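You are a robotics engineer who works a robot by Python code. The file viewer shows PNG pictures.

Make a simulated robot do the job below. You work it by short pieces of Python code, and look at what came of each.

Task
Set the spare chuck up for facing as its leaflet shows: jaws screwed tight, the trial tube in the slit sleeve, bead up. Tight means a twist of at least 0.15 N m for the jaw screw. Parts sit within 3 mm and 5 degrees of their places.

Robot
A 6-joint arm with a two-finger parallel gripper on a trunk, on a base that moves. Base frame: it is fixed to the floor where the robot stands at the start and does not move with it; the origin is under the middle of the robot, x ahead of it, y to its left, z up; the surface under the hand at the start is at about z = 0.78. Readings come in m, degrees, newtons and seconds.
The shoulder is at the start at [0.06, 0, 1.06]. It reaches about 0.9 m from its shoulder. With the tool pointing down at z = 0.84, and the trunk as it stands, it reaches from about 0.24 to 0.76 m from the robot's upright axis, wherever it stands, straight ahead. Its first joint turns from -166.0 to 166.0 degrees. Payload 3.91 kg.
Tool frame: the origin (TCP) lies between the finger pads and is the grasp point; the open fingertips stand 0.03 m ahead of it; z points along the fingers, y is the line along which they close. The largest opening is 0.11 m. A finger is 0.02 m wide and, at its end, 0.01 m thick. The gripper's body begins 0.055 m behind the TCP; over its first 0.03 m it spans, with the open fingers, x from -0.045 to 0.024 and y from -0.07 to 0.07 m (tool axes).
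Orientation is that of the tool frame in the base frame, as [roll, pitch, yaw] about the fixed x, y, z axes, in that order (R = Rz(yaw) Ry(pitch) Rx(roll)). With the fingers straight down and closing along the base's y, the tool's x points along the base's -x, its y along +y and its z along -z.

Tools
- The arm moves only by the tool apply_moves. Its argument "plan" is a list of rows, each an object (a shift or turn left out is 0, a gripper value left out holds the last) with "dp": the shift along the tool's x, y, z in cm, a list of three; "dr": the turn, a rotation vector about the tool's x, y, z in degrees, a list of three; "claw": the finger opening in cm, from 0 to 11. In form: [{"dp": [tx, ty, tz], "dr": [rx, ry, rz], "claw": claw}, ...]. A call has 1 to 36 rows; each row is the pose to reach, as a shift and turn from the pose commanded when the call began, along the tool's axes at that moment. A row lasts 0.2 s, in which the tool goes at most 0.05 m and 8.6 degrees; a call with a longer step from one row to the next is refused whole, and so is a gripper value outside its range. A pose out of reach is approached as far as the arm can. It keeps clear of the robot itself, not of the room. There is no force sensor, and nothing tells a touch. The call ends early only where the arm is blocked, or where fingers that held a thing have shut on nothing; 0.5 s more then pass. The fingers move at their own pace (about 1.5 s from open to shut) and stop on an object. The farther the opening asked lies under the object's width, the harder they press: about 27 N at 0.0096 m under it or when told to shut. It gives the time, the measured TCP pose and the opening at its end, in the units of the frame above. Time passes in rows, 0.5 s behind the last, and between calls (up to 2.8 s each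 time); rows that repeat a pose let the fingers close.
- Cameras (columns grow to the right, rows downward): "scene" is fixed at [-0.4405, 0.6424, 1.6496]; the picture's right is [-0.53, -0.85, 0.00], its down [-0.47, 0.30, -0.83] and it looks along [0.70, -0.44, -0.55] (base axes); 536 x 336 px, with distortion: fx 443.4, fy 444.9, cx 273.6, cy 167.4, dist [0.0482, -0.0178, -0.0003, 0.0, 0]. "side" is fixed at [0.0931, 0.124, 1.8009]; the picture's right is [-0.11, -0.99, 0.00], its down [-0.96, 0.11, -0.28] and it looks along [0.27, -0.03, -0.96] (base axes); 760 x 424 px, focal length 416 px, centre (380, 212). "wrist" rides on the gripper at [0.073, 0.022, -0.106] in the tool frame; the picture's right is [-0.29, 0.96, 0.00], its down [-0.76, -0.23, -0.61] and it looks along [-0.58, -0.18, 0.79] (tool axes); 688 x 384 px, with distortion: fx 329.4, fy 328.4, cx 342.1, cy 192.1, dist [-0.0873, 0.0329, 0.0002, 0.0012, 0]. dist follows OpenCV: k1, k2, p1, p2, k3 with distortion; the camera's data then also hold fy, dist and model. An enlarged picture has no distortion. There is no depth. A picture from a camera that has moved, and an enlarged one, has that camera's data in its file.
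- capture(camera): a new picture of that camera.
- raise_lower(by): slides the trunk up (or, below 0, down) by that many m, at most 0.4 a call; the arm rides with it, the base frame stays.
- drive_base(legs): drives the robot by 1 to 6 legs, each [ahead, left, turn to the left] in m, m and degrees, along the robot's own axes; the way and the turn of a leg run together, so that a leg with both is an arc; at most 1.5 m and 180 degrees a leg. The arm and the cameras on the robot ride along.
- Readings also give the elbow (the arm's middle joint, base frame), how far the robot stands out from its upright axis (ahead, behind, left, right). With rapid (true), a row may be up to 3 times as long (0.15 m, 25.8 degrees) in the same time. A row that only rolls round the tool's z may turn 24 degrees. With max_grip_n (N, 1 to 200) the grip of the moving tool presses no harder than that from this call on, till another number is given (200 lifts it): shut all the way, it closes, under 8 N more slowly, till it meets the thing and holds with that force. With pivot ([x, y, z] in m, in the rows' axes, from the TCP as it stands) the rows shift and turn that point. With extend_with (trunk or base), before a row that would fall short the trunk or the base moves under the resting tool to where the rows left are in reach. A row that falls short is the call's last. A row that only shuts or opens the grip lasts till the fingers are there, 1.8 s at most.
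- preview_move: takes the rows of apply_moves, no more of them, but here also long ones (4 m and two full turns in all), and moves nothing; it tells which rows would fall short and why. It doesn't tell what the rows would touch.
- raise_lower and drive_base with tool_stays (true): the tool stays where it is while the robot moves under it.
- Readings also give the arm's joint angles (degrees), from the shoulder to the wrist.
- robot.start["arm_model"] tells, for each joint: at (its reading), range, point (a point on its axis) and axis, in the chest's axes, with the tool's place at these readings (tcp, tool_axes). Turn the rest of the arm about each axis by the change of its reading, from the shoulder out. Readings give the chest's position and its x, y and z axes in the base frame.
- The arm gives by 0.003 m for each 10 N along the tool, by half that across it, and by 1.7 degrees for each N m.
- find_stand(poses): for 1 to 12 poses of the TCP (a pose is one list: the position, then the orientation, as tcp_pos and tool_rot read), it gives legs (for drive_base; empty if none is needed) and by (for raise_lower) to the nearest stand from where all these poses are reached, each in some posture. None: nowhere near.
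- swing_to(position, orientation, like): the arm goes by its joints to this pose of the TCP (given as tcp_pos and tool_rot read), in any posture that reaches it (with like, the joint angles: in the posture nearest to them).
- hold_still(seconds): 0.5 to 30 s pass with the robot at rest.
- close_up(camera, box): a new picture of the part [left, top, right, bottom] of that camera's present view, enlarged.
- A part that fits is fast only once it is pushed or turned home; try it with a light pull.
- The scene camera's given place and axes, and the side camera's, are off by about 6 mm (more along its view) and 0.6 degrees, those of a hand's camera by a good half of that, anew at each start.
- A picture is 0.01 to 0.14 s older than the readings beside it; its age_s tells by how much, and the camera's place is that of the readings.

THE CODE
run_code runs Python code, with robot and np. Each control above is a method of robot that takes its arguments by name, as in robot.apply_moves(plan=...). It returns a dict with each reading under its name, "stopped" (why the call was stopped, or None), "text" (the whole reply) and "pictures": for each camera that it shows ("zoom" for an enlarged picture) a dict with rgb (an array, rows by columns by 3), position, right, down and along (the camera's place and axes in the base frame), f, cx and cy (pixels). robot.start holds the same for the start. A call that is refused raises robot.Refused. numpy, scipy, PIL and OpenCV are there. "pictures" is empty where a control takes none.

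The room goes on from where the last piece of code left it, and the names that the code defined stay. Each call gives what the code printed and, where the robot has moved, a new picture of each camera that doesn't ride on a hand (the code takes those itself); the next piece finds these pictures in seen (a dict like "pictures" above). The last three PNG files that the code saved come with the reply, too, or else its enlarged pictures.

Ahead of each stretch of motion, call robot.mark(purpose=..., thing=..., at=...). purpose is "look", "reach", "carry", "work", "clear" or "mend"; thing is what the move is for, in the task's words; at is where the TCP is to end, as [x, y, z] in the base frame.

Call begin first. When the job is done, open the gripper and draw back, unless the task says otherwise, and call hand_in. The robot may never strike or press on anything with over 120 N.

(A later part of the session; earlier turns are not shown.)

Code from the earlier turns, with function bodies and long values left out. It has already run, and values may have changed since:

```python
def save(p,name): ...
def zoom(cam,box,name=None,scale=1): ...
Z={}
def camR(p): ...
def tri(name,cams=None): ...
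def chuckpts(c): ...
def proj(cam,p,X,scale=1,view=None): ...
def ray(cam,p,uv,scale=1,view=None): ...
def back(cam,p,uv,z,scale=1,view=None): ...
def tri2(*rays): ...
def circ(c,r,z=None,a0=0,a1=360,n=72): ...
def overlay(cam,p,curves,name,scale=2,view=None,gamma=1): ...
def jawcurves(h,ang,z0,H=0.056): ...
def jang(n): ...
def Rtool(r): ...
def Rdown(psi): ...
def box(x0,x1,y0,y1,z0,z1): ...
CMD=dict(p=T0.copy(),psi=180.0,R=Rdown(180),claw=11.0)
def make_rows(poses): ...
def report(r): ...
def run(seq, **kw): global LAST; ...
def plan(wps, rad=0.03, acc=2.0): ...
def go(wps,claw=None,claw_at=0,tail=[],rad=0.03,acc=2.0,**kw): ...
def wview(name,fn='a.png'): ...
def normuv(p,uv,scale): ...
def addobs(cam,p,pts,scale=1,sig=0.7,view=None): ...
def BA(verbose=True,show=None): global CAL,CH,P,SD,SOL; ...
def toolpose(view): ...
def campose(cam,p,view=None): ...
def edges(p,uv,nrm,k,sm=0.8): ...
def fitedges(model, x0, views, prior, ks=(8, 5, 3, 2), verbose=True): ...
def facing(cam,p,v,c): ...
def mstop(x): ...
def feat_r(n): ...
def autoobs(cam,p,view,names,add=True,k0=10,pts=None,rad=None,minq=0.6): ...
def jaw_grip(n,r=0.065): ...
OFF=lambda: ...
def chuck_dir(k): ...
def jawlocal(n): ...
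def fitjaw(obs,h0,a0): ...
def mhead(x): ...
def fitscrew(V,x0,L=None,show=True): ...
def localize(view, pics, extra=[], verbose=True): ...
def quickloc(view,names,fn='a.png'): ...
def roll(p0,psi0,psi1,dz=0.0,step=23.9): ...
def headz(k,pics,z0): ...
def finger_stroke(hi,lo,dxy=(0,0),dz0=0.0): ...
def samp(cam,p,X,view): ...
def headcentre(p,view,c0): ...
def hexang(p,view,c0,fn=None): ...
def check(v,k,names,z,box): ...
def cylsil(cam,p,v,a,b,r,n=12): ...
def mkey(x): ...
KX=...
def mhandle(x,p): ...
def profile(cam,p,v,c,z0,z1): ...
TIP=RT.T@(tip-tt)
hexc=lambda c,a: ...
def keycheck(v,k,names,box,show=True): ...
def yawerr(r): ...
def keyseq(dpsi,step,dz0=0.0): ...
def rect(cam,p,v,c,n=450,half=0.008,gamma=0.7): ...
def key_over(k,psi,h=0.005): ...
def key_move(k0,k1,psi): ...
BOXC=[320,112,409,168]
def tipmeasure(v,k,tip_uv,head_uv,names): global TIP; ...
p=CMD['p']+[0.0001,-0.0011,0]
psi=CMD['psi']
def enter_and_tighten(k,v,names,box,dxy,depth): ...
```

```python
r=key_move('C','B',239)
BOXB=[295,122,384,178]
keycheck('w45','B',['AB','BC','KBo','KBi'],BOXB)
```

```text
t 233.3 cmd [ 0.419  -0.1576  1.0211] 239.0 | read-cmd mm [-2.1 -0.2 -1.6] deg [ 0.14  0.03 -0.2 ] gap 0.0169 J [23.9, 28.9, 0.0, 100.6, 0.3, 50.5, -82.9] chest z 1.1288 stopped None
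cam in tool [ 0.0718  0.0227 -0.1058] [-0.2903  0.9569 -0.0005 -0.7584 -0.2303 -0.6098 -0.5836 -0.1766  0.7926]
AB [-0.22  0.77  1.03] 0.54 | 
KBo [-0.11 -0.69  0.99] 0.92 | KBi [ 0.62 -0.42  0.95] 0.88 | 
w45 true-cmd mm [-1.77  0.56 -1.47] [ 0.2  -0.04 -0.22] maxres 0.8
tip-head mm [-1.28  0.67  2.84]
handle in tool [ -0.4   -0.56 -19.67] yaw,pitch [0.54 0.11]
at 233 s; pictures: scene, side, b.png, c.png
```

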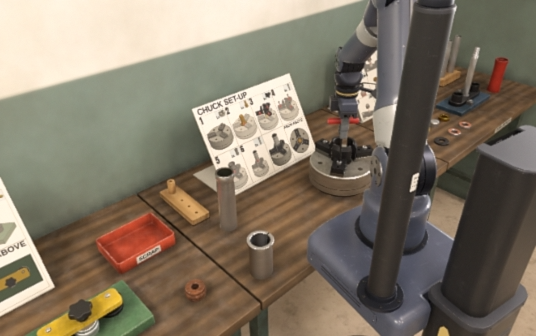

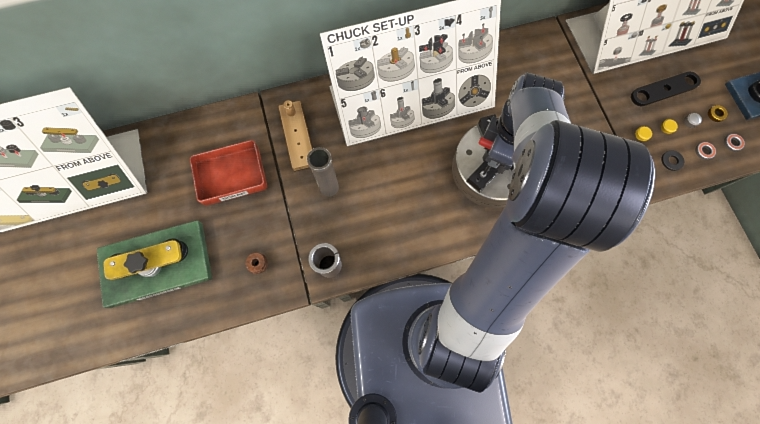

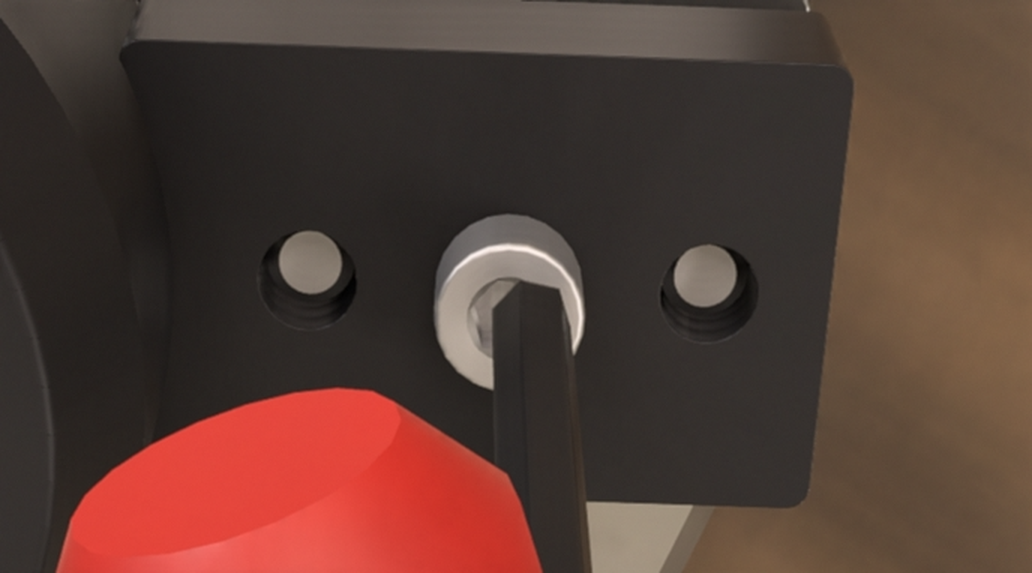

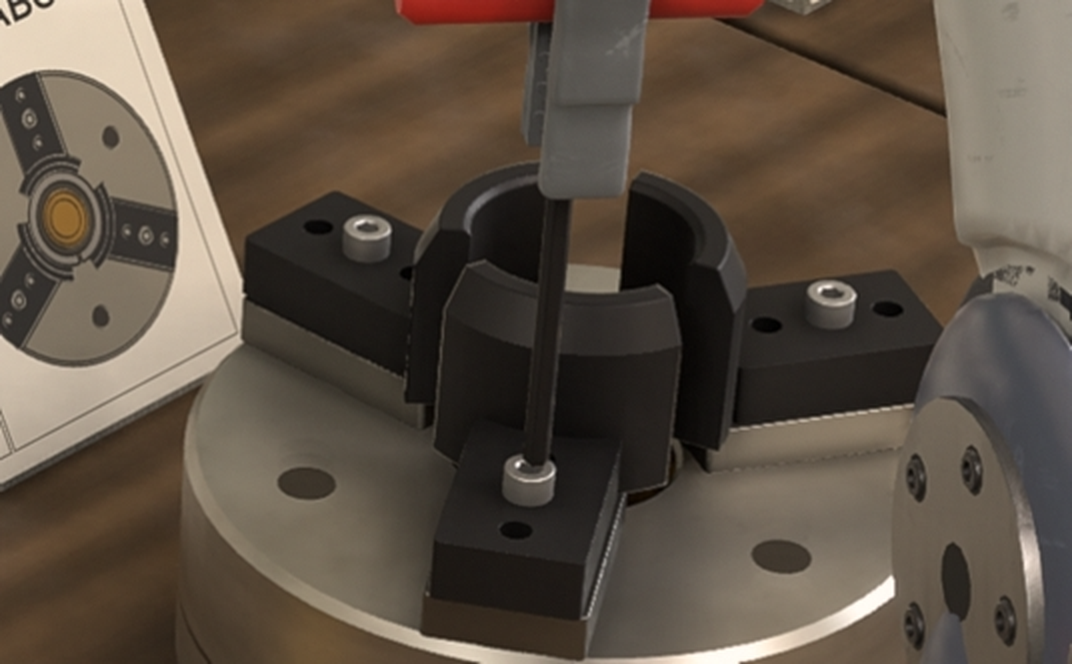

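```python
v='w45';o=autoobs('wrist',Z[v+'a'],v,['KBo','KBi'],add=False,k0=4,rad=0.0043,minq=0.8)
tt,RT=localize(v,[('wrist',Z[v+'a'],1,o),('wrist',Z[v+'b'],1.5,{'HdB':(510,319)})])
c,d=ray('wrist',Z[v+'b'],(532,318),1.5,'tool');TIP=c+d*(0.1193-c[2])/d[2]
e=tt+RT@TIP-P['HdB'];ec=CMD['p']+CMD['R']@TIP-P['HdB'];print(TIP*1000,e*1000,ec*1000)
corr=-(0.55*e+0.45*(ec+[-0.0003,0.0003,0]));corr[2]=0;print(corr)
robot.mark(purpose='work',thing='near jaw screw with the T key',at=(CMD['p']+corr+[0,0,-0.01]).tolist())
p=CMD['p']+corr;psi=CMD['psi']
r=run([[p-[0,0,z],psi,None] for z in(0.0005,0.0015,0.0025)])
keycheck('w46','B',['KBo','KBi'],BOXB)
```

```text
KBo [-0.28 -0.22  0.99] 0.9 | KBi [0.42 0.04 0.96] 0.9 | 
w45 true-cmd mm [-1.78  0.73 -1.45] [ 0.2  -0.04 -0.21] maxres 1.3
[ -1.8861  -0.3303 119.3   ] [-2.0375  0.6285  2.8583] [-0.3366 -0.5176  4.3   ]
[ 0.0014 -0.0002  0.    ]
t 234.3 cmd [ 0.4204 -0.1578  1.0186] 239.0 | read-cmd mm [-2.3  1.  -0.7] deg [ 0.09 -0.05 -0.3 ] gap 0.0169 J [23.8, 29.2, 0.0, 100.6, 0.3, 50.1, -82.8] chest z 1.1288 stopped None
cam in tool [ 0.073   0.0205 -0.1044] [-0.2903  0.9569 -0.     -0.7579 -0.23   -0.6105 -0.5842 -0.1772  0.792 ]

KBo [-0.6  -0.    0.98] 0.92 | KBi [-0.28  0.34  0.96] 0.85 | 
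w46 true-cmd mm [-1.8   0.78 -1.37] [ 0.18 -0.12 -0.3 ] maxres 0.4
tip-head mm [-0.47  0.39  0.44]
handle in tool [ -0.37  -0.53 -19.75] yaw,pitch [0.57 0.07]
at 234 s; pictures: scene, side, b.png, c.png
```

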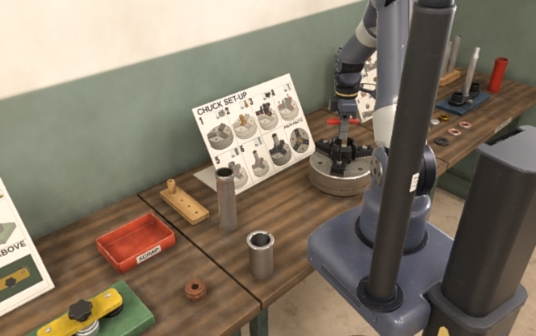

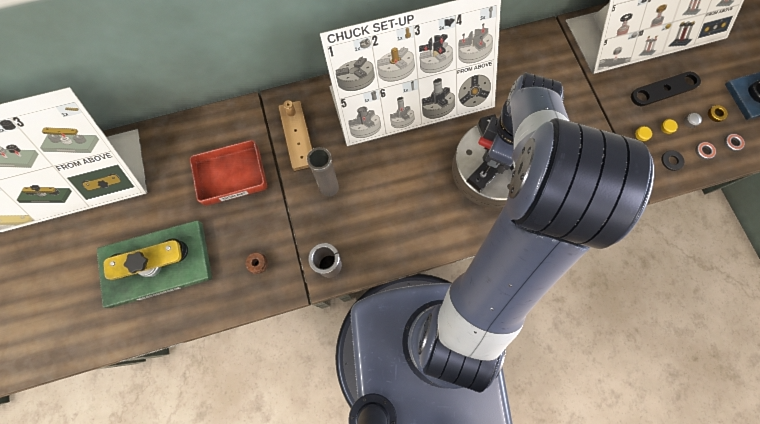

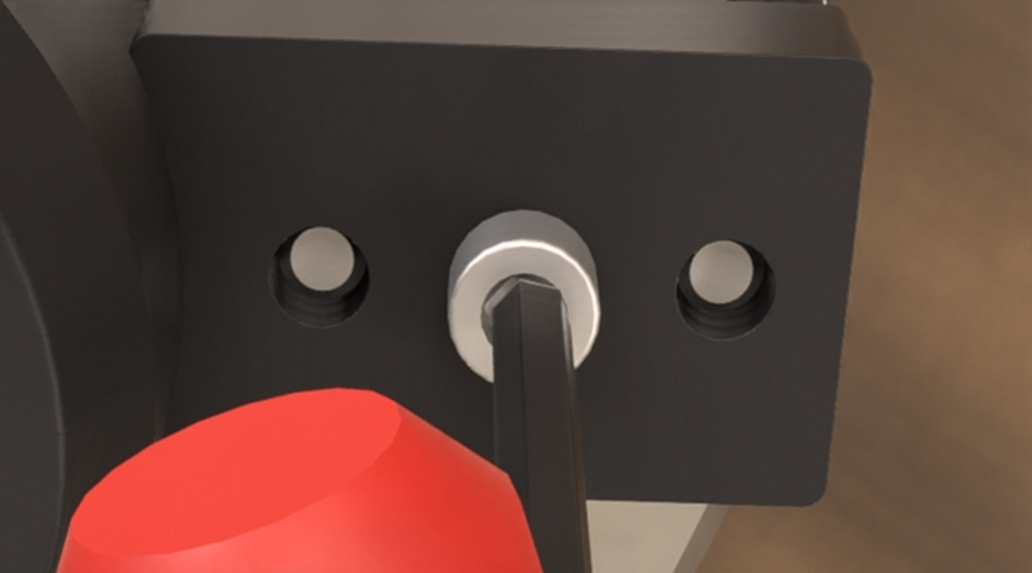

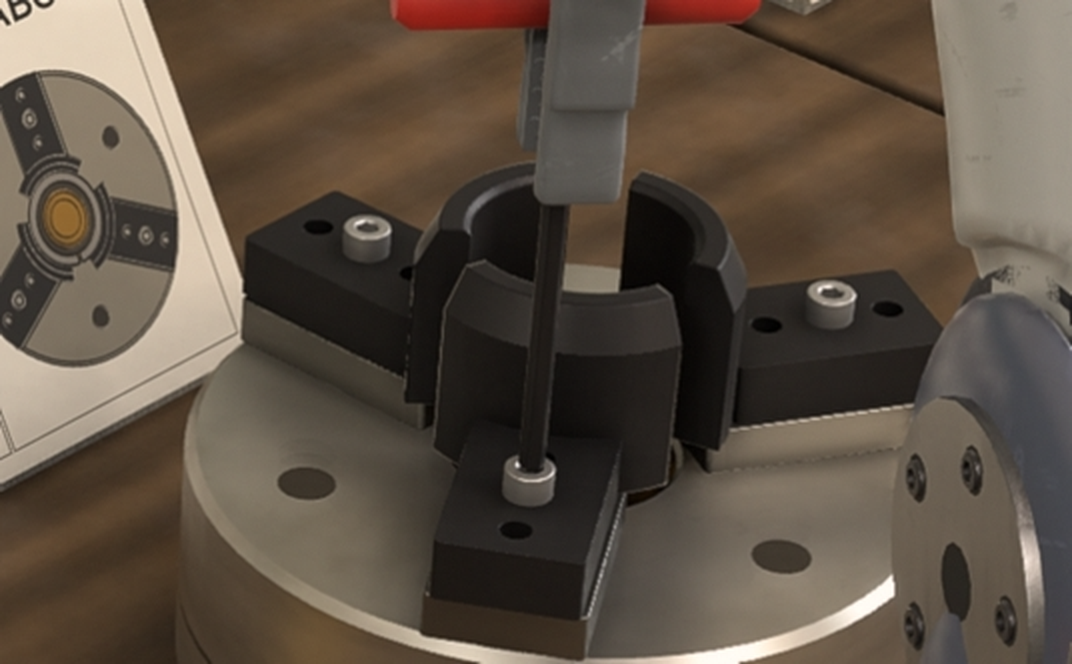

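```python
enter_and_tighten('B','w47',['KBo','KBi','AB','BC'],BOXB,(0.0003,-0.0003),0.0068)
Z['s_slv']=zoom('side',[262,225,389,296],'a.png',2)
```

```text
t 235.3 cmd [ 0.4207 -0.1581  1.0118] 239.0 | read-cmd mm [-1.   0.   1.1] deg [ 0.14  0.03 -0.3 ] gap 0.0169 J [23.8, 30.2, 0.0, 100.4, 0.3, 49.6, -82.8] chest z 1.1289 stopped None
cam in tool [ 0.0742  0.0222 -0.1058] [-0.2896  0.9571 -0.0021 -0.7581 -0.2308 -0.6099 -0.5842 -0.1751  0.7925]
AB [-1.96 -1.36  1.03] 0.42 | 
KBo [-0.55 -1.4   0.99] 0.85 | KBi [-0.7  -0.7   0.98] 0.88 | 
w47 true-cmd mm [-1.21  0.21  1.21] [ 0.28 -0.01 -0.29] maxres 0.9
tip-head mm [ 0.19 -0.28 -3.78]
handle in tool [ -0.36  -0.59 -19.76] yaw,pitch [0.71 0.08]
t 237.4 cmd [ 0.4215 -0.1548  1.0109] 113.0 | read-cmd mm [-0.1  0.1  1.3] deg [-0.17  0.14  0.1 ] gap 0.0169 J [23.0, 30.1, 0.0, 100.5, -0.3, 49.4, 44.1] chest z 1.1288 stopped None
t 238.1 cmd [ 0.4221 -0.1547  1.0108] 97.0 | read-cmd mm [0.8 2.5 1.2] deg [-0.1  -0.01  0.3 ] gap 0.0169 J [23.0, 30.2, 0.0, 100.4, -0.2, 49.4, 59.8] chest z 1.1288 stopped None
t 238.9 cmd [ 0.4226 -0.1549  1.0108] 81.0 | read-cmd mm [0.8 2.7 1.2] deg [0. 0. 1.] gap 0.0168 J [23.1, 30.2, 0.0, 100.4, 0.0, 49.3, 75.1] chest z 1.1288 stopped None
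cam in tool [ 0.0703  0.0209 -0.1055] [-0.2926  0.9562 -0.0005 -0.759  -0.2325 -0.6081 -0.5816 -0.1776  0.7939]
AB [ 1.1  -0.58  0.99] 1.0 | BC [0.02 0.16 1.1 ] 0.44 | 
KBo [ 1.04 -0.43  0.97] 0.85 | KBi [ 0.99 -0.88  0.98] 0.88 | 
w47t true-cmd mm [-0.54  1.35  1.1 ] [-0.02  0.02  0.92] maxres 0.7
tip-head mm [ 0.83  0.24 -4.95]
handle in tool [ -0.26  -0.42 -19.7 ] yaw,pitch [ 0.11 -0.1 ]
turned 158.0
at 239 s; pictures: scene, side, b.png, c.png, a.png
```

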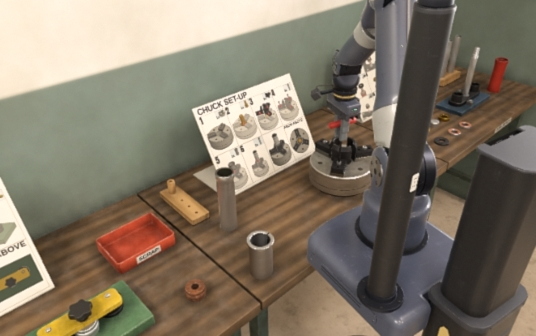

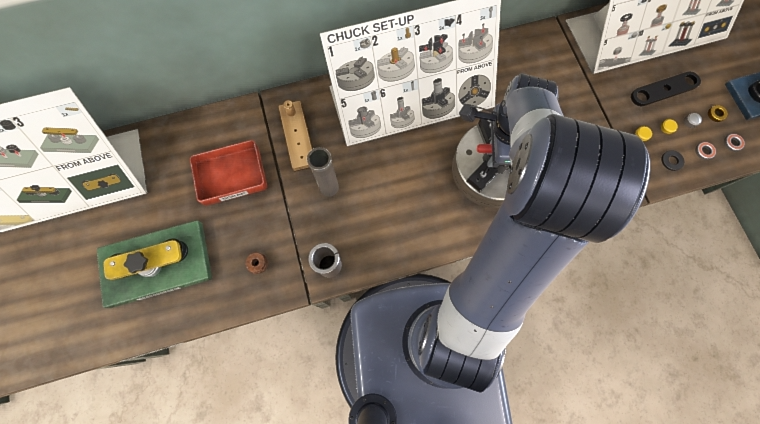

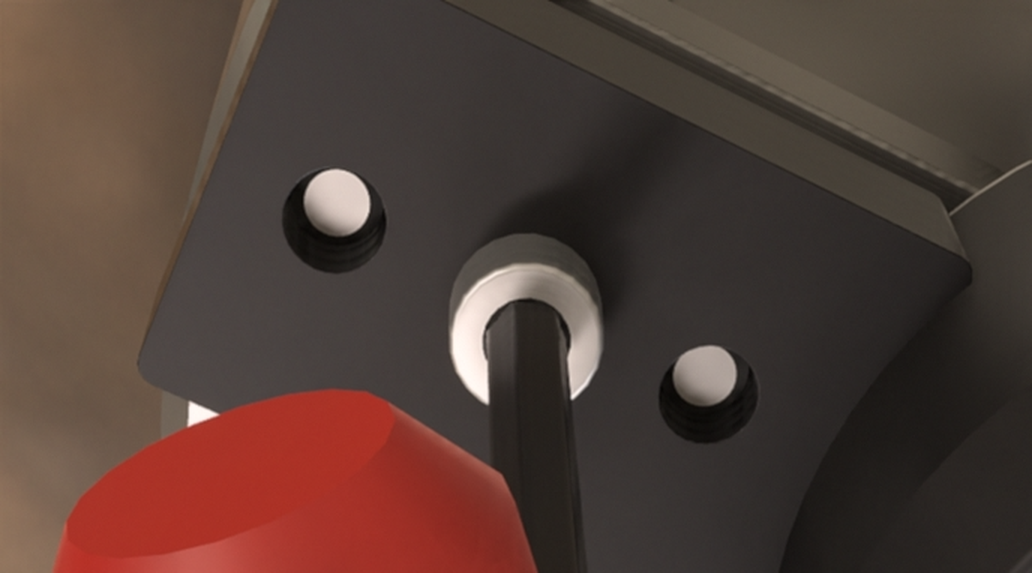

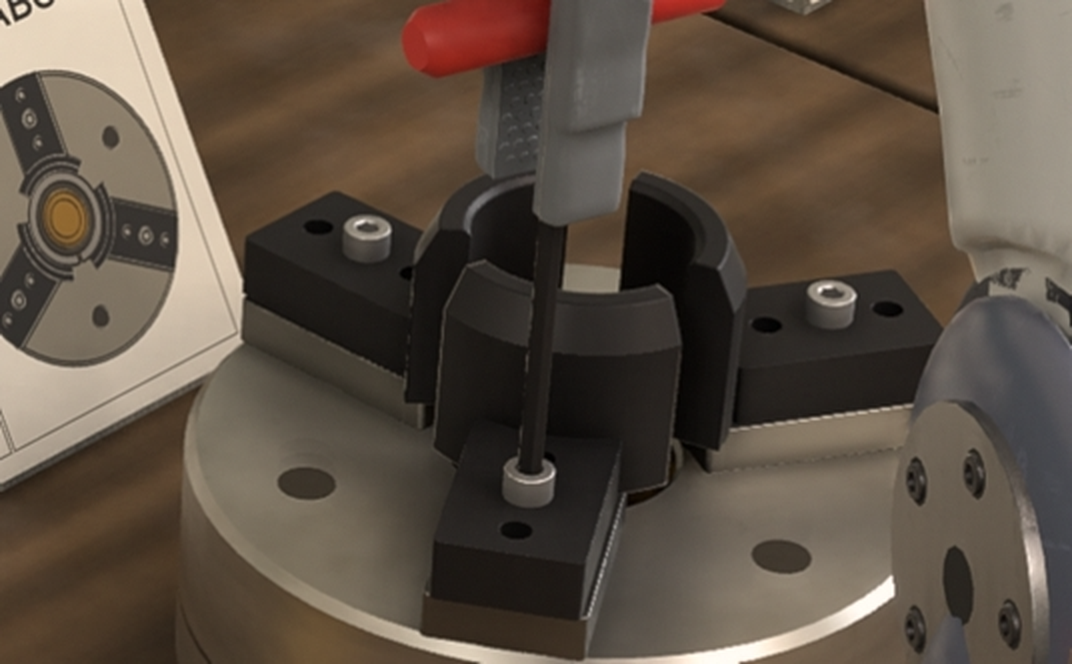

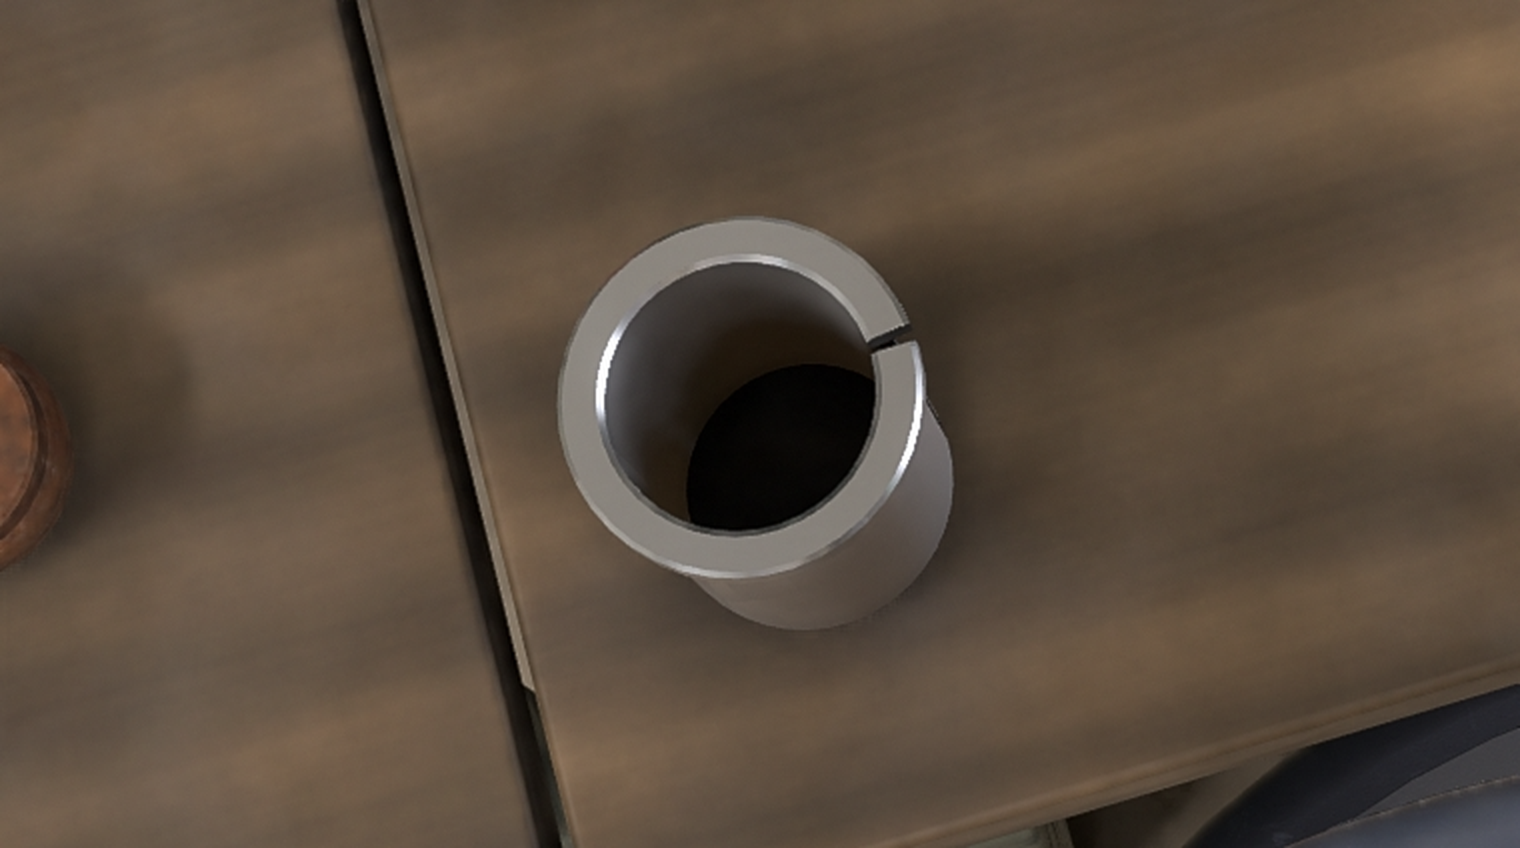

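```python
HOLD=KX[7:10].copy();P['HOLD']=HOLD;psi=98.7
tg=HOLD+[0,-0.0005,0.006]-Rdown(psi)@TIP
p=CMD['p'].copy();p0=CMD['psi']
wps=[(p+[0,0,0.002],p0+2,0.002),(p+[0,0,0.03],p0+3,0.012),([0.60,0.265,1.03],psi,0.045),(tg+[0,0,0.015],psi,0.03),(tg,psi,0.007)]
seq=plan(wps,rad=0.015,acc=1)
pv=robot.preview_move(plan=make_rows([(s[0],Rdown(s[1]),None) for s in seq]))['text'];print(pv,len(seq))
if pv.startswith('every'):
    robot.mark(purpose='carry',thing='T key back to its holder',at=[tg[0],tg[1],0.903])
    r=go(wps,rad=0.015,acc=1)
    wview('w48',None);Z['w48a']=zoom('wrist',[120,10,480,250],'a.png',1.5);localize('w48',[])
    o=autoobs('wrist',Z['w48a'],'w48',['H1','H2','H3'],add=False,rad=0.0041,k0=6)
    tt,RT=localize('w48',[('wrist',Z['w48a'],1,o)]);print((tt+RT@TIP-HOLD)*1000)
    Z['w48b']=zoom('wrist',[285,50,405,118],'b.png',1.5)
    Z['w48c']=zoom('scene',[128,146,217,202],'c.png',2)
```

```text
every row is in reach 20
t 244.0 cmd [0.6858 0.3016 0.9697] 98.7 | read-cmd mm [-0.9  0.7  1.3] deg [ 0.13 -0.18 -0.2 ] gap 0.017 J [-25.7, 81.9, 0.0, 8.6, 0.1, 89.3, 107.3] chest z 1.1297 stopped None
cam in tool [ 0.0719  0.0223 -0.105 ] [-0.2904  0.9569  0.0031 -0.7594 -0.2285 -0.6092 -0.5823 -0.1793  0.793 ]
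w48 true-cmd mm [-0.79  0.15  0.88] [ 0.08 -0.08 -0.21] maxres None
H1 [-0.01  0.    0.96] 1.0 | H2 [0.08 0.57 0.96] 1.0 | H3 [0.38 1.03 0.96] 1.0 | 
w48 true-cmd mm [-0.8   0.4   0.77] [ 0.09 -0.08 -0.19] maxres 1.0
[-0.6507  0.0945  6.7672]
at 244 s; pictures: scene, side, a.png, b.png, c.png
```

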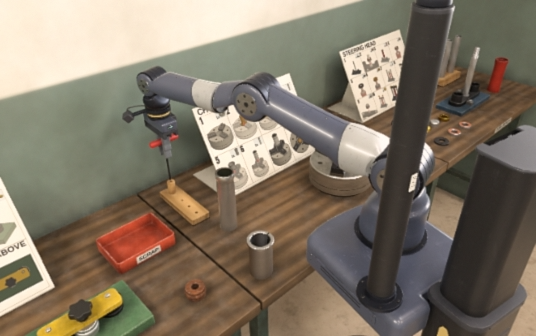

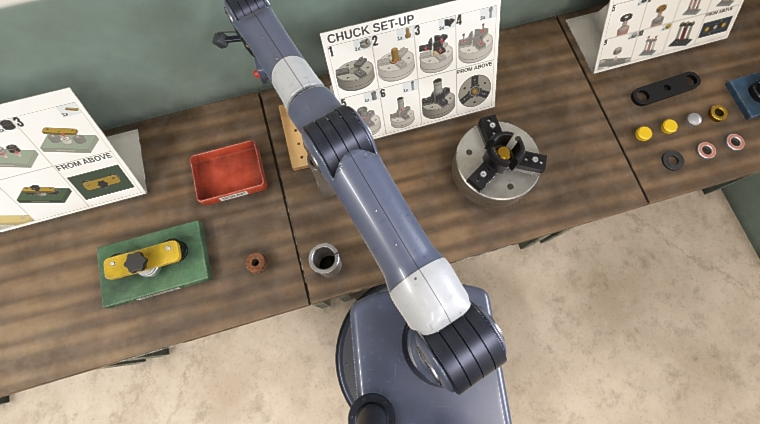

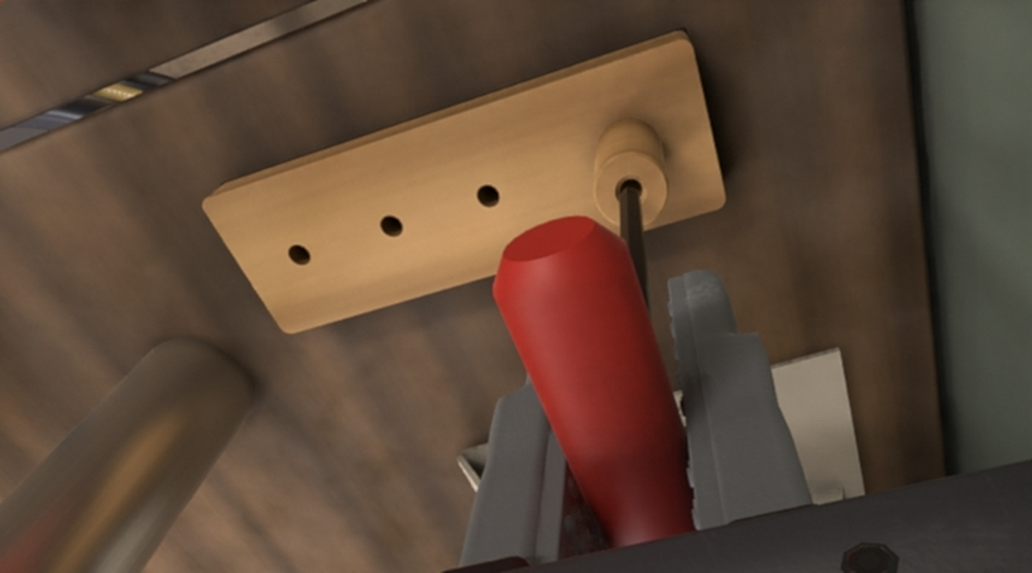

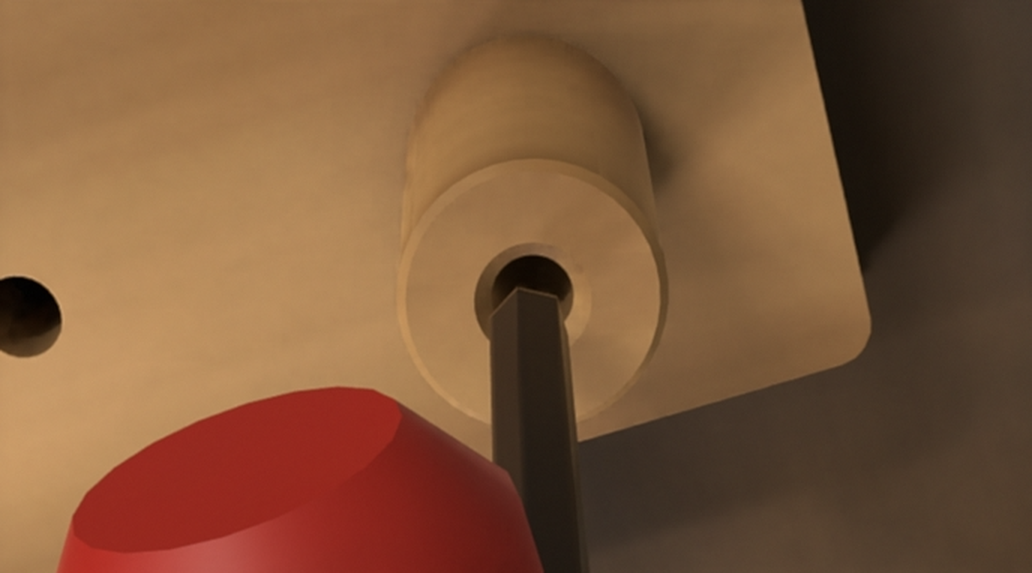

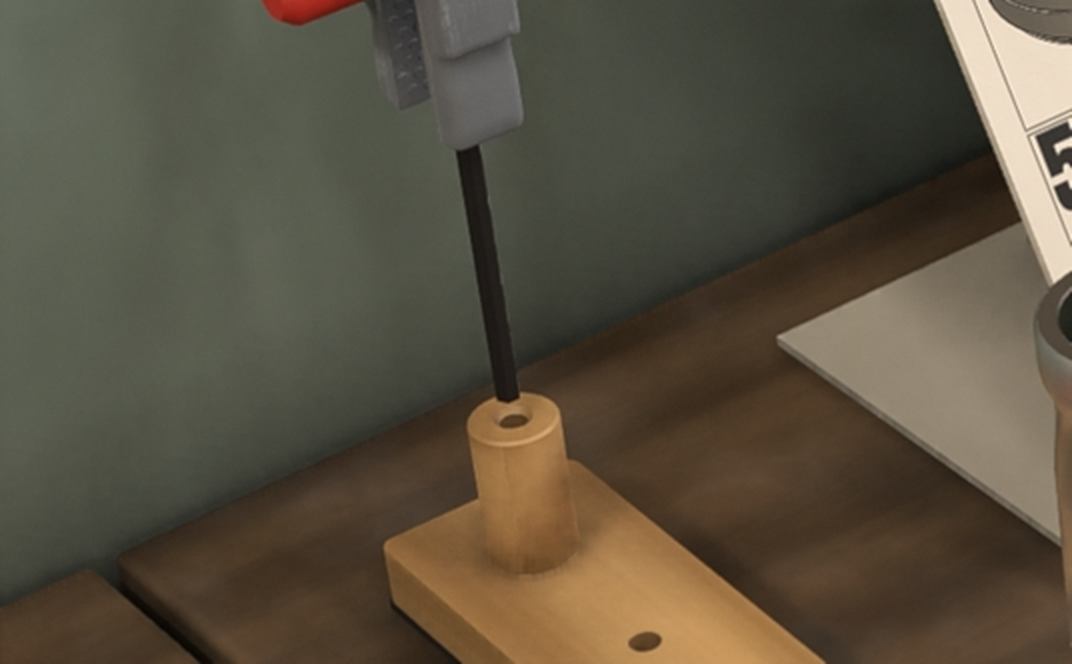

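```python
r=go([([0.6862,0.3014,0.955],98.7,0.005),([0.6858,0.3004,0.9027],98.7,0.010)],rad=0.004)
print(r['text'])
wview('w49',None)
Z['w49a']=zoom('wrist',[160,60,520,330],'a.png',2)
zoom('scene',[128,146,217,202],'b.png',2)
```

```text
t 246.5 cmd [0.6858 0.3004 0.9027] 98.7 | read-cmd mm [-0.1  0.2  0.7] deg [ 0.14 -0.28 -0.2 ] gap 0.017 J [-25.7, 86.6, 0.0, 10.4, 0.1, 82.7, 107.2] chest z 1.1297 stopped None
clock: 246.5
tcp_pos: [0.6857, 0.3006, 0.9034]
tool_rot: [179.7, -0.1, 98.5]
finger_gap: 0.017
joint angles: [-25.7, 86.6, 0.0, 10.4, 0.1, 82.7, 107.2]
elbow: [0.3859, 0.1561, 1.1814]
joints allow a turn about the tool's z of: [60.0, -280.0]
trunk travel left (down, up): [-0.57, 0.02]
robot x, y, heading: [-0.0011, 0.0014, -0.4]
stands out: [0.744, 0.296, 0.403, 0.296]
chest position: [0.0017, 0.0008, 1.1297]
chest axes: [[1.0, 0.0, -0.0015], [0.0, 1.0, -0.0013], [0.0015, 0.0013, 1.0]]
cam in tool [ 0.0735  0.0221 -0.1052] [-0.2917  0.9565  0.0014 -0.7582 -0.2303 -0.6099 -0.5831 -0.179   0.7924]
at 247 s; pictures: scene, side, a.png, b.png
```

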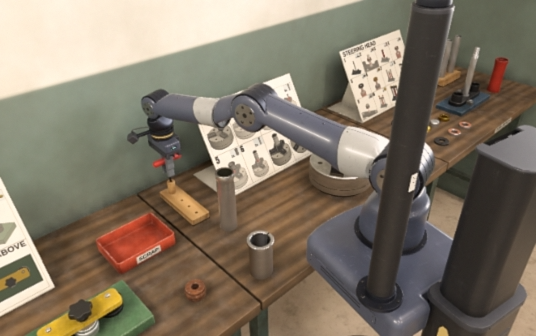

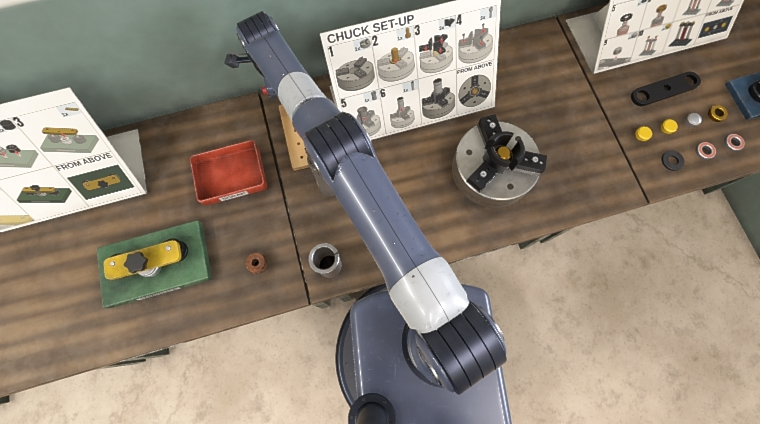

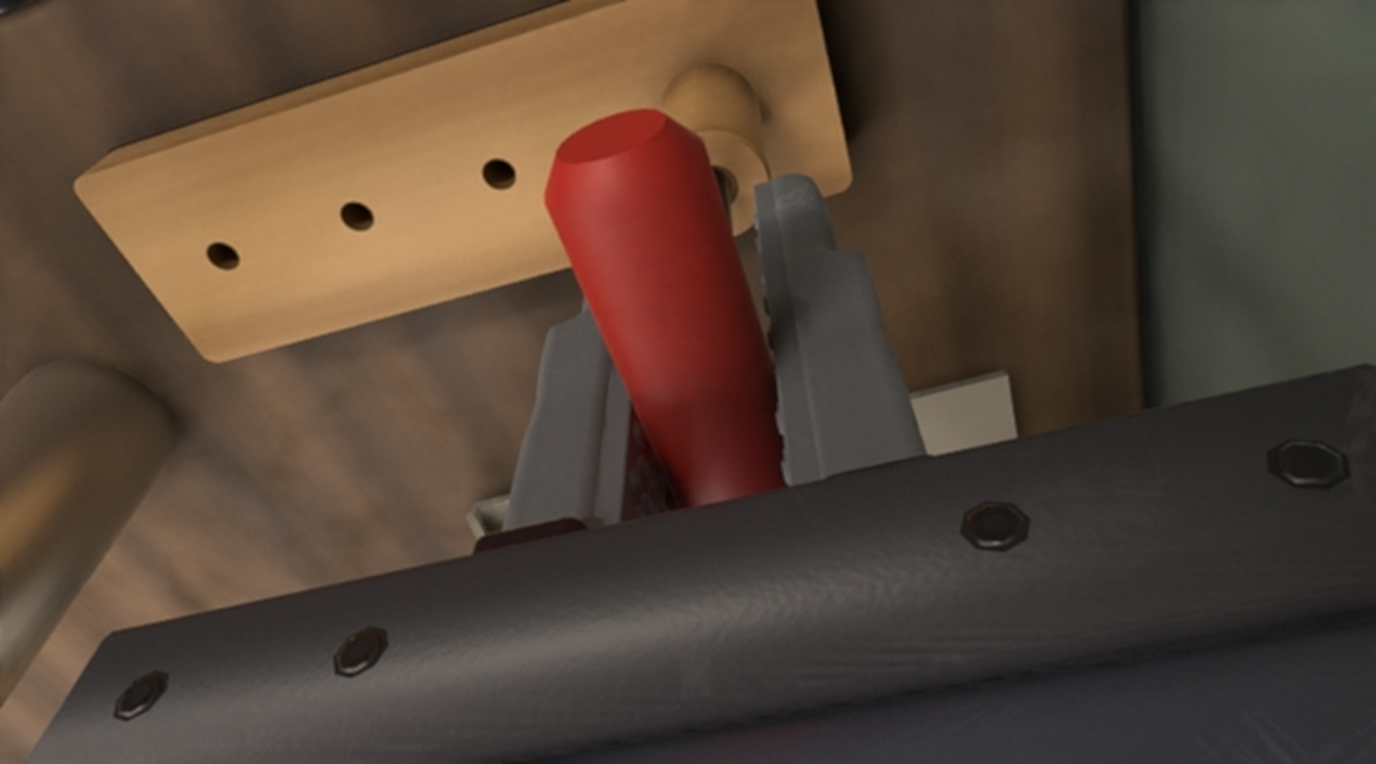

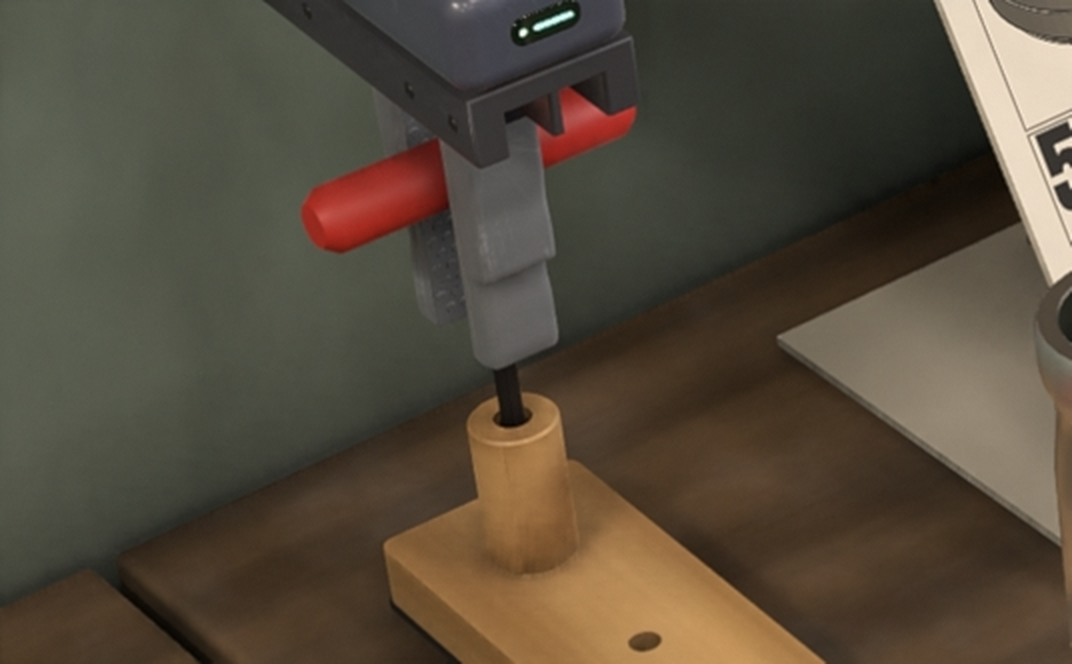

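```python
Z['s_slv2']=zoom('side',[262,225,389,296],'a.png',2)
Z['leaf_b']=zoom('side',[340,55,500,145],'b.png',2)
Z['c_slv2']=zoom('scene',[216,225,305,281],'c.png',2)
```

```text
at 247 s; pictures: a.png, b.png, c.png
```

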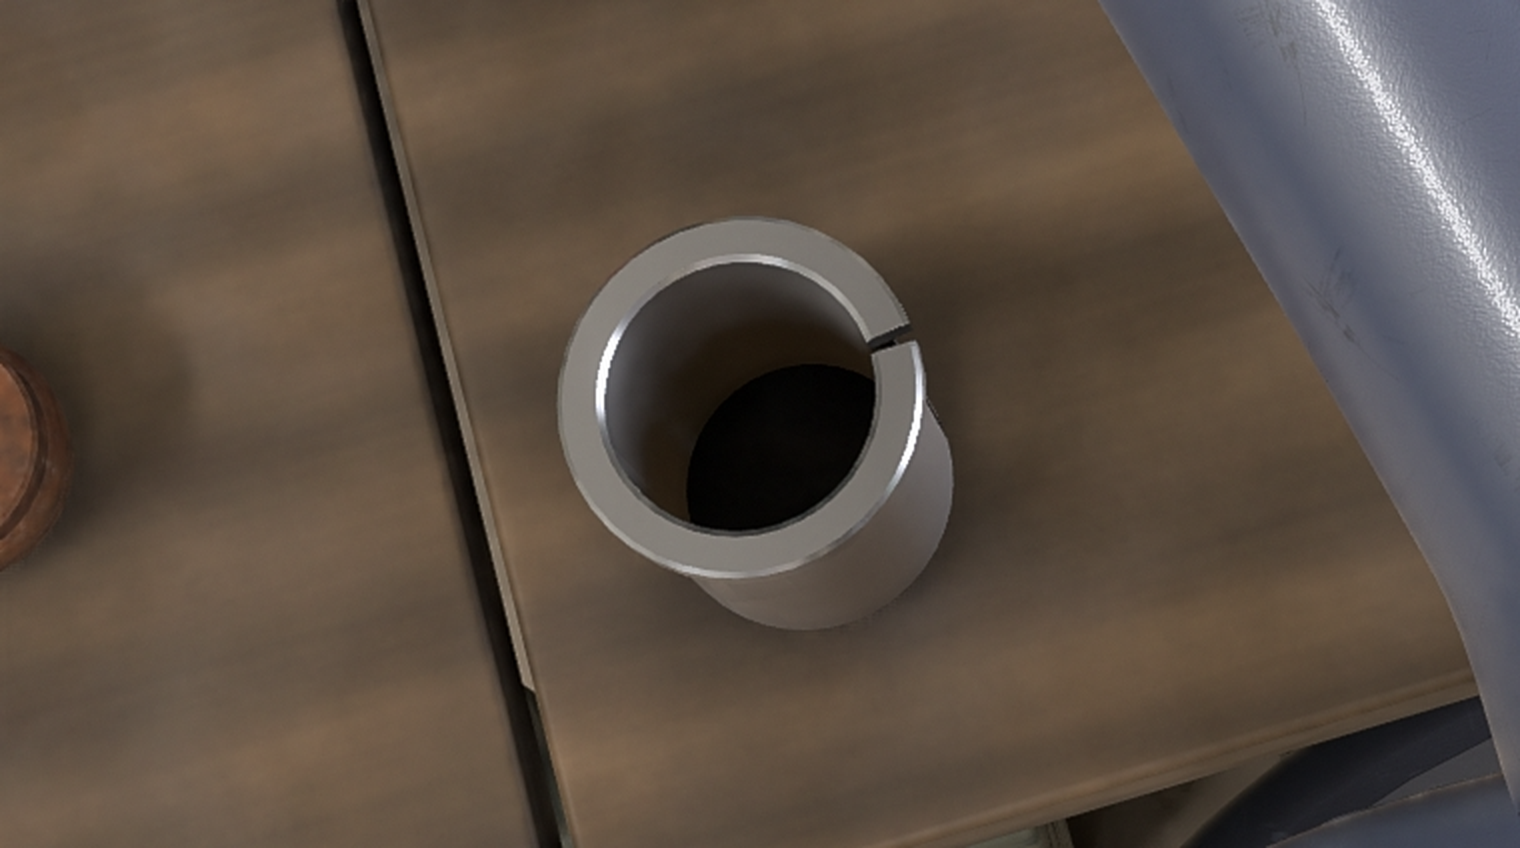

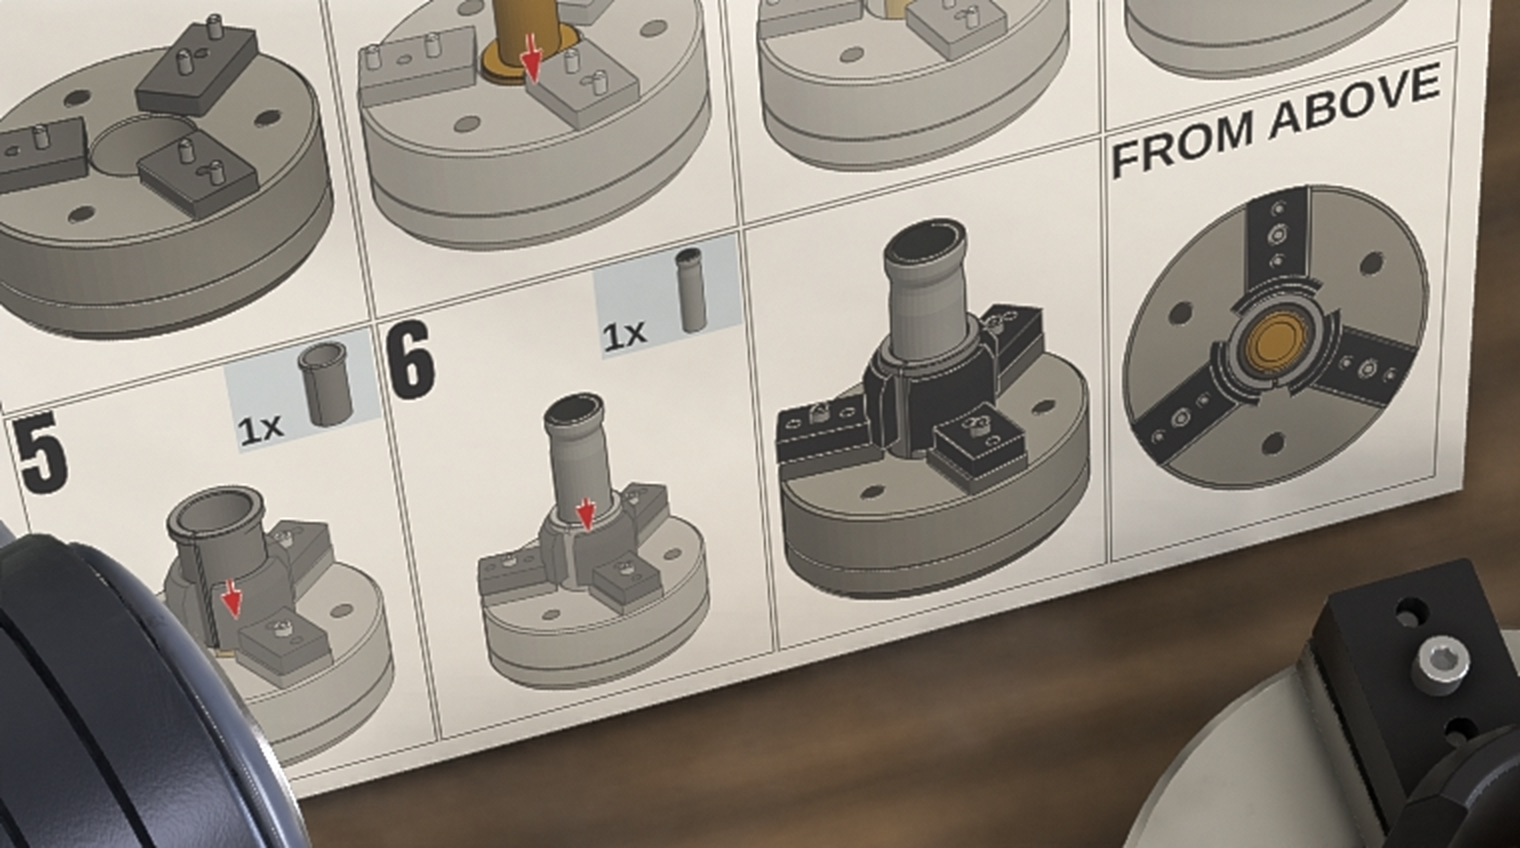

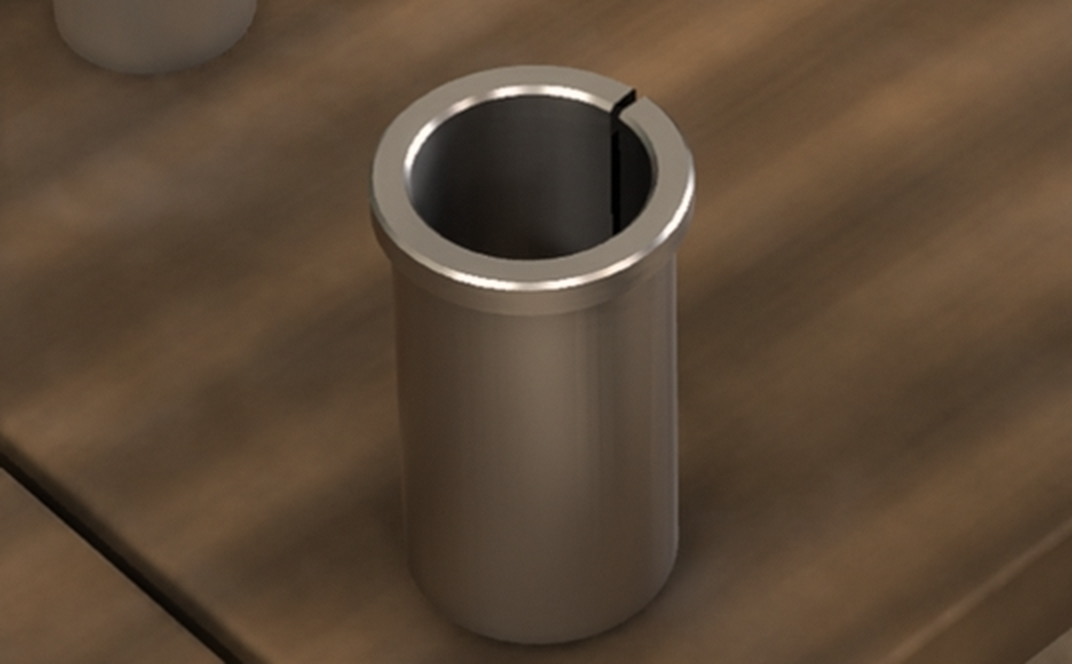

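```python
zt=0.8885
c=P['slv']
for cam,p,pts in (('side',Z['s_slv2'],[(866,341),(907,323),(872,352),(915,340)]),('scene',Z['c_slv2'],[(609,108),(634,88),(619,114),(645,94)])):
    q=np.array([back(cam,p,uv,zt,2) for uv in pts]); print(q)
    d=q-c; print(np.degrees(np.arctan2(d[:,1],d[:,0])),np.linalg.norm(d[:,:2],axis=1))
print(CH)
Z['leaf_c']=zoom('side',[425,62,505,112],'b.png',2)
```

```text
[[0.272  0.2059 0.8885]
 [0.2745 0.1981 0.8885]
 [0.2698 0.205  0.8885]
 [0.2712 0.1968 0.8885]]
[-72.434  -72.3209 -77.7394 -78.3704] [0.0253 0.0336 0.0257 0.034 ]
[[0.2725 0.2057 0.8885]
 [0.2749 0.1979 0.8885]
 [0.2697 0.2049 0.8885]
 [0.272  0.197  0.8885]]
[-71.4571 -71.8748 -77.8056 -76.9806] [0.0257 0.0339 0.0257 0.034 ]
[ 0.469  -0.2128  0.1787  0.0569  0.075   0.093   0.8834  0.8708  0.075   0.8571]
at 247 s; pictures: b.png
```

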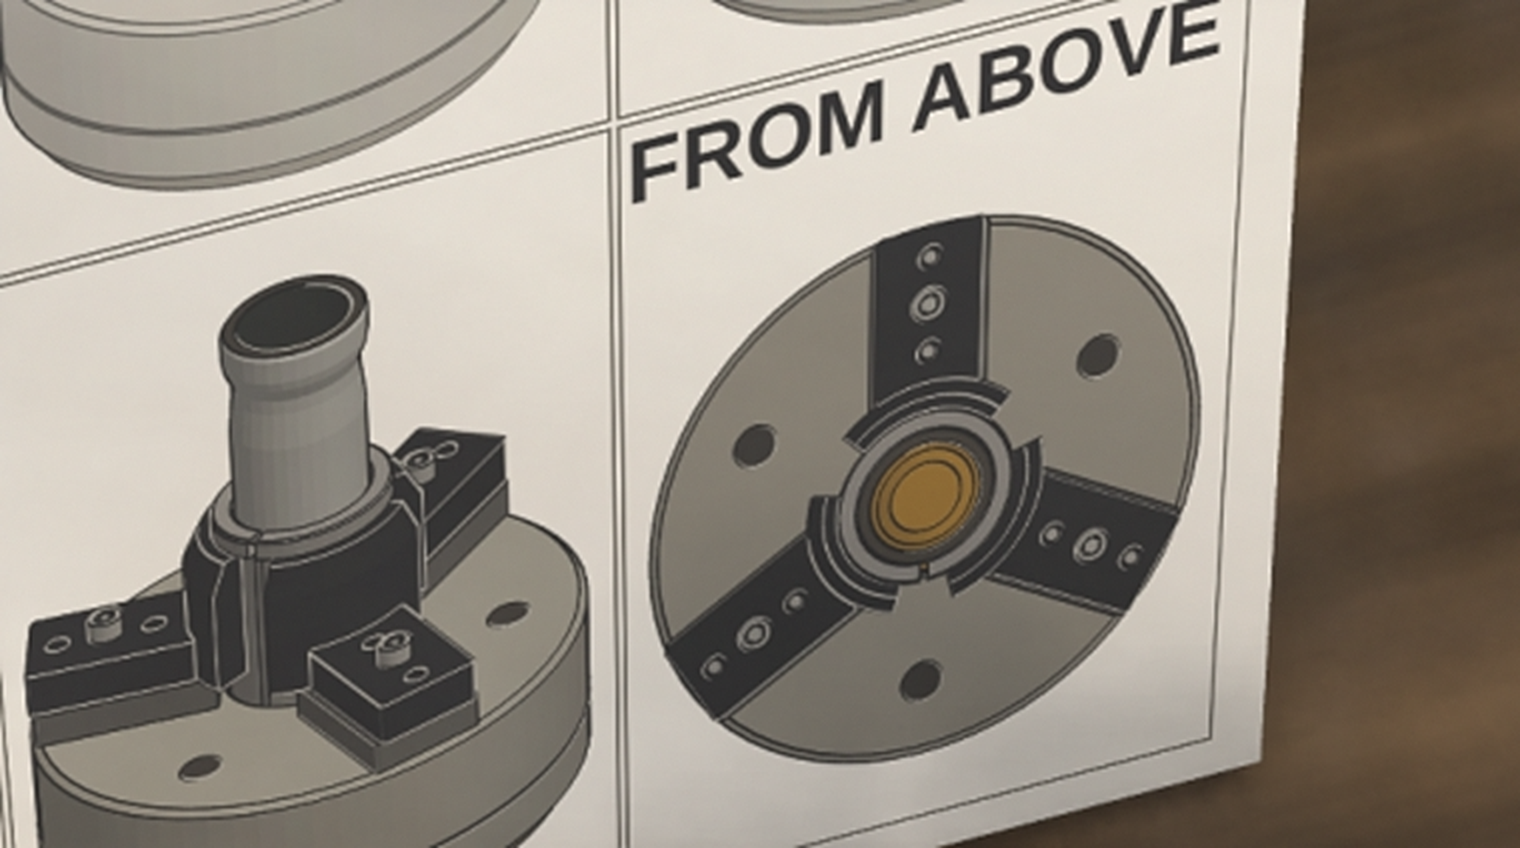

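```python
vs=[('side',Z['s_slv2'],None),('scene',Z['c_slv2'],None)]
def slvmodel(x,vs=vs):
    cx,cy,zt,rc,rb,hc,zb=x; c=np.array([cx,cy,zt]); out=[]
    for cam,p,v in vs:
        f=facing(cam,p,v,c); cs=[circ(c,rc-0.0005,zt-0.0004,f+100,f+260,24),circ(c,rb-0.0002,zb+0.001,f-60,f+60,16)]
        if cam=='scene':
            cs+=cylsil(cam,p,v,np.array([cx,cy,zb+0.008]),np.array([cx,cy,zt-0.025]),rb)
            cs+=[circ(c,rc,zt-hc,f-80,f+80,20)]
        out.append(cs)
    return out
xs=fitedges(slvmodel,[0.2643,0.2301,0.8885,0.034,0.030,0.007,0.779],vs,[0.002,0.002,0.002,0.001,0.001,0.002,0.0005])
for (cam,p,v),cs,fn in zip(vs,slvmodel(xs),('a.png','b.png')): overlay(cam,p,cs,fn,2,v)
wps=[([0.6858,0.3004,0.985],98.7,0.022),([0.595,0.29,1.03],100,0.04),([0.40,0.255,1.035],103,0.045),([0.2643,0.2301,0.99],105.1,0.045),([0.2643,0.2301,0.935],105.1,0.018)]
seq=plan(wps,0.03); print(len(seq))
rows=make_rows([(p,Rdown(s),c) for p,s,c in seq])
print(robot.preview_move(plan=rows)['text'])
for s in seq: print(s[0],round(s[1],1))
```

```text
fit [0.2644 0.2301 0.8894 0.0339 0.03   0.0083 0.7793] median px 0.22677894128328943
19
every row is in reach
[0.6858 0.3004 0.9079] 98.7
[0.6858 0.3004 0.9236] 98.7
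[0.6858 0.3004 0.9445] 98.7
[0.6848 0.3003 0.9662] 98.7
[0.6705 0.2986 0.9908] 98.9
[0.6381 0.2949 1.0086] 99.4
[0.6033 0.2907 1.0243] 99.9
[0.5632 0.2843 1.0308] 100.5
[0.5212 0.2768 1.0319] 101.1
[0.4792 0.2692 1.033 ] 101.8
[0.4372 0.2617 1.034 ] 102.4
[0.3953 0.2541 1.0317] 103.1
[0.3549 0.2467 1.0201] 103.7
[0.315  0.2394 1.0068] 104.3
[0.2778 0.2326 0.9919] 104.9
[0.2648 0.2302 0.9696] 105.1
[0.2643 0.2301 0.9521] 105.1
[0.2643 0.2301 0.9393] 105.1
[0.2643 0.2301 0.935 ] 105.1
at 247 s; pictures: scene, side, a.png, b.png
```

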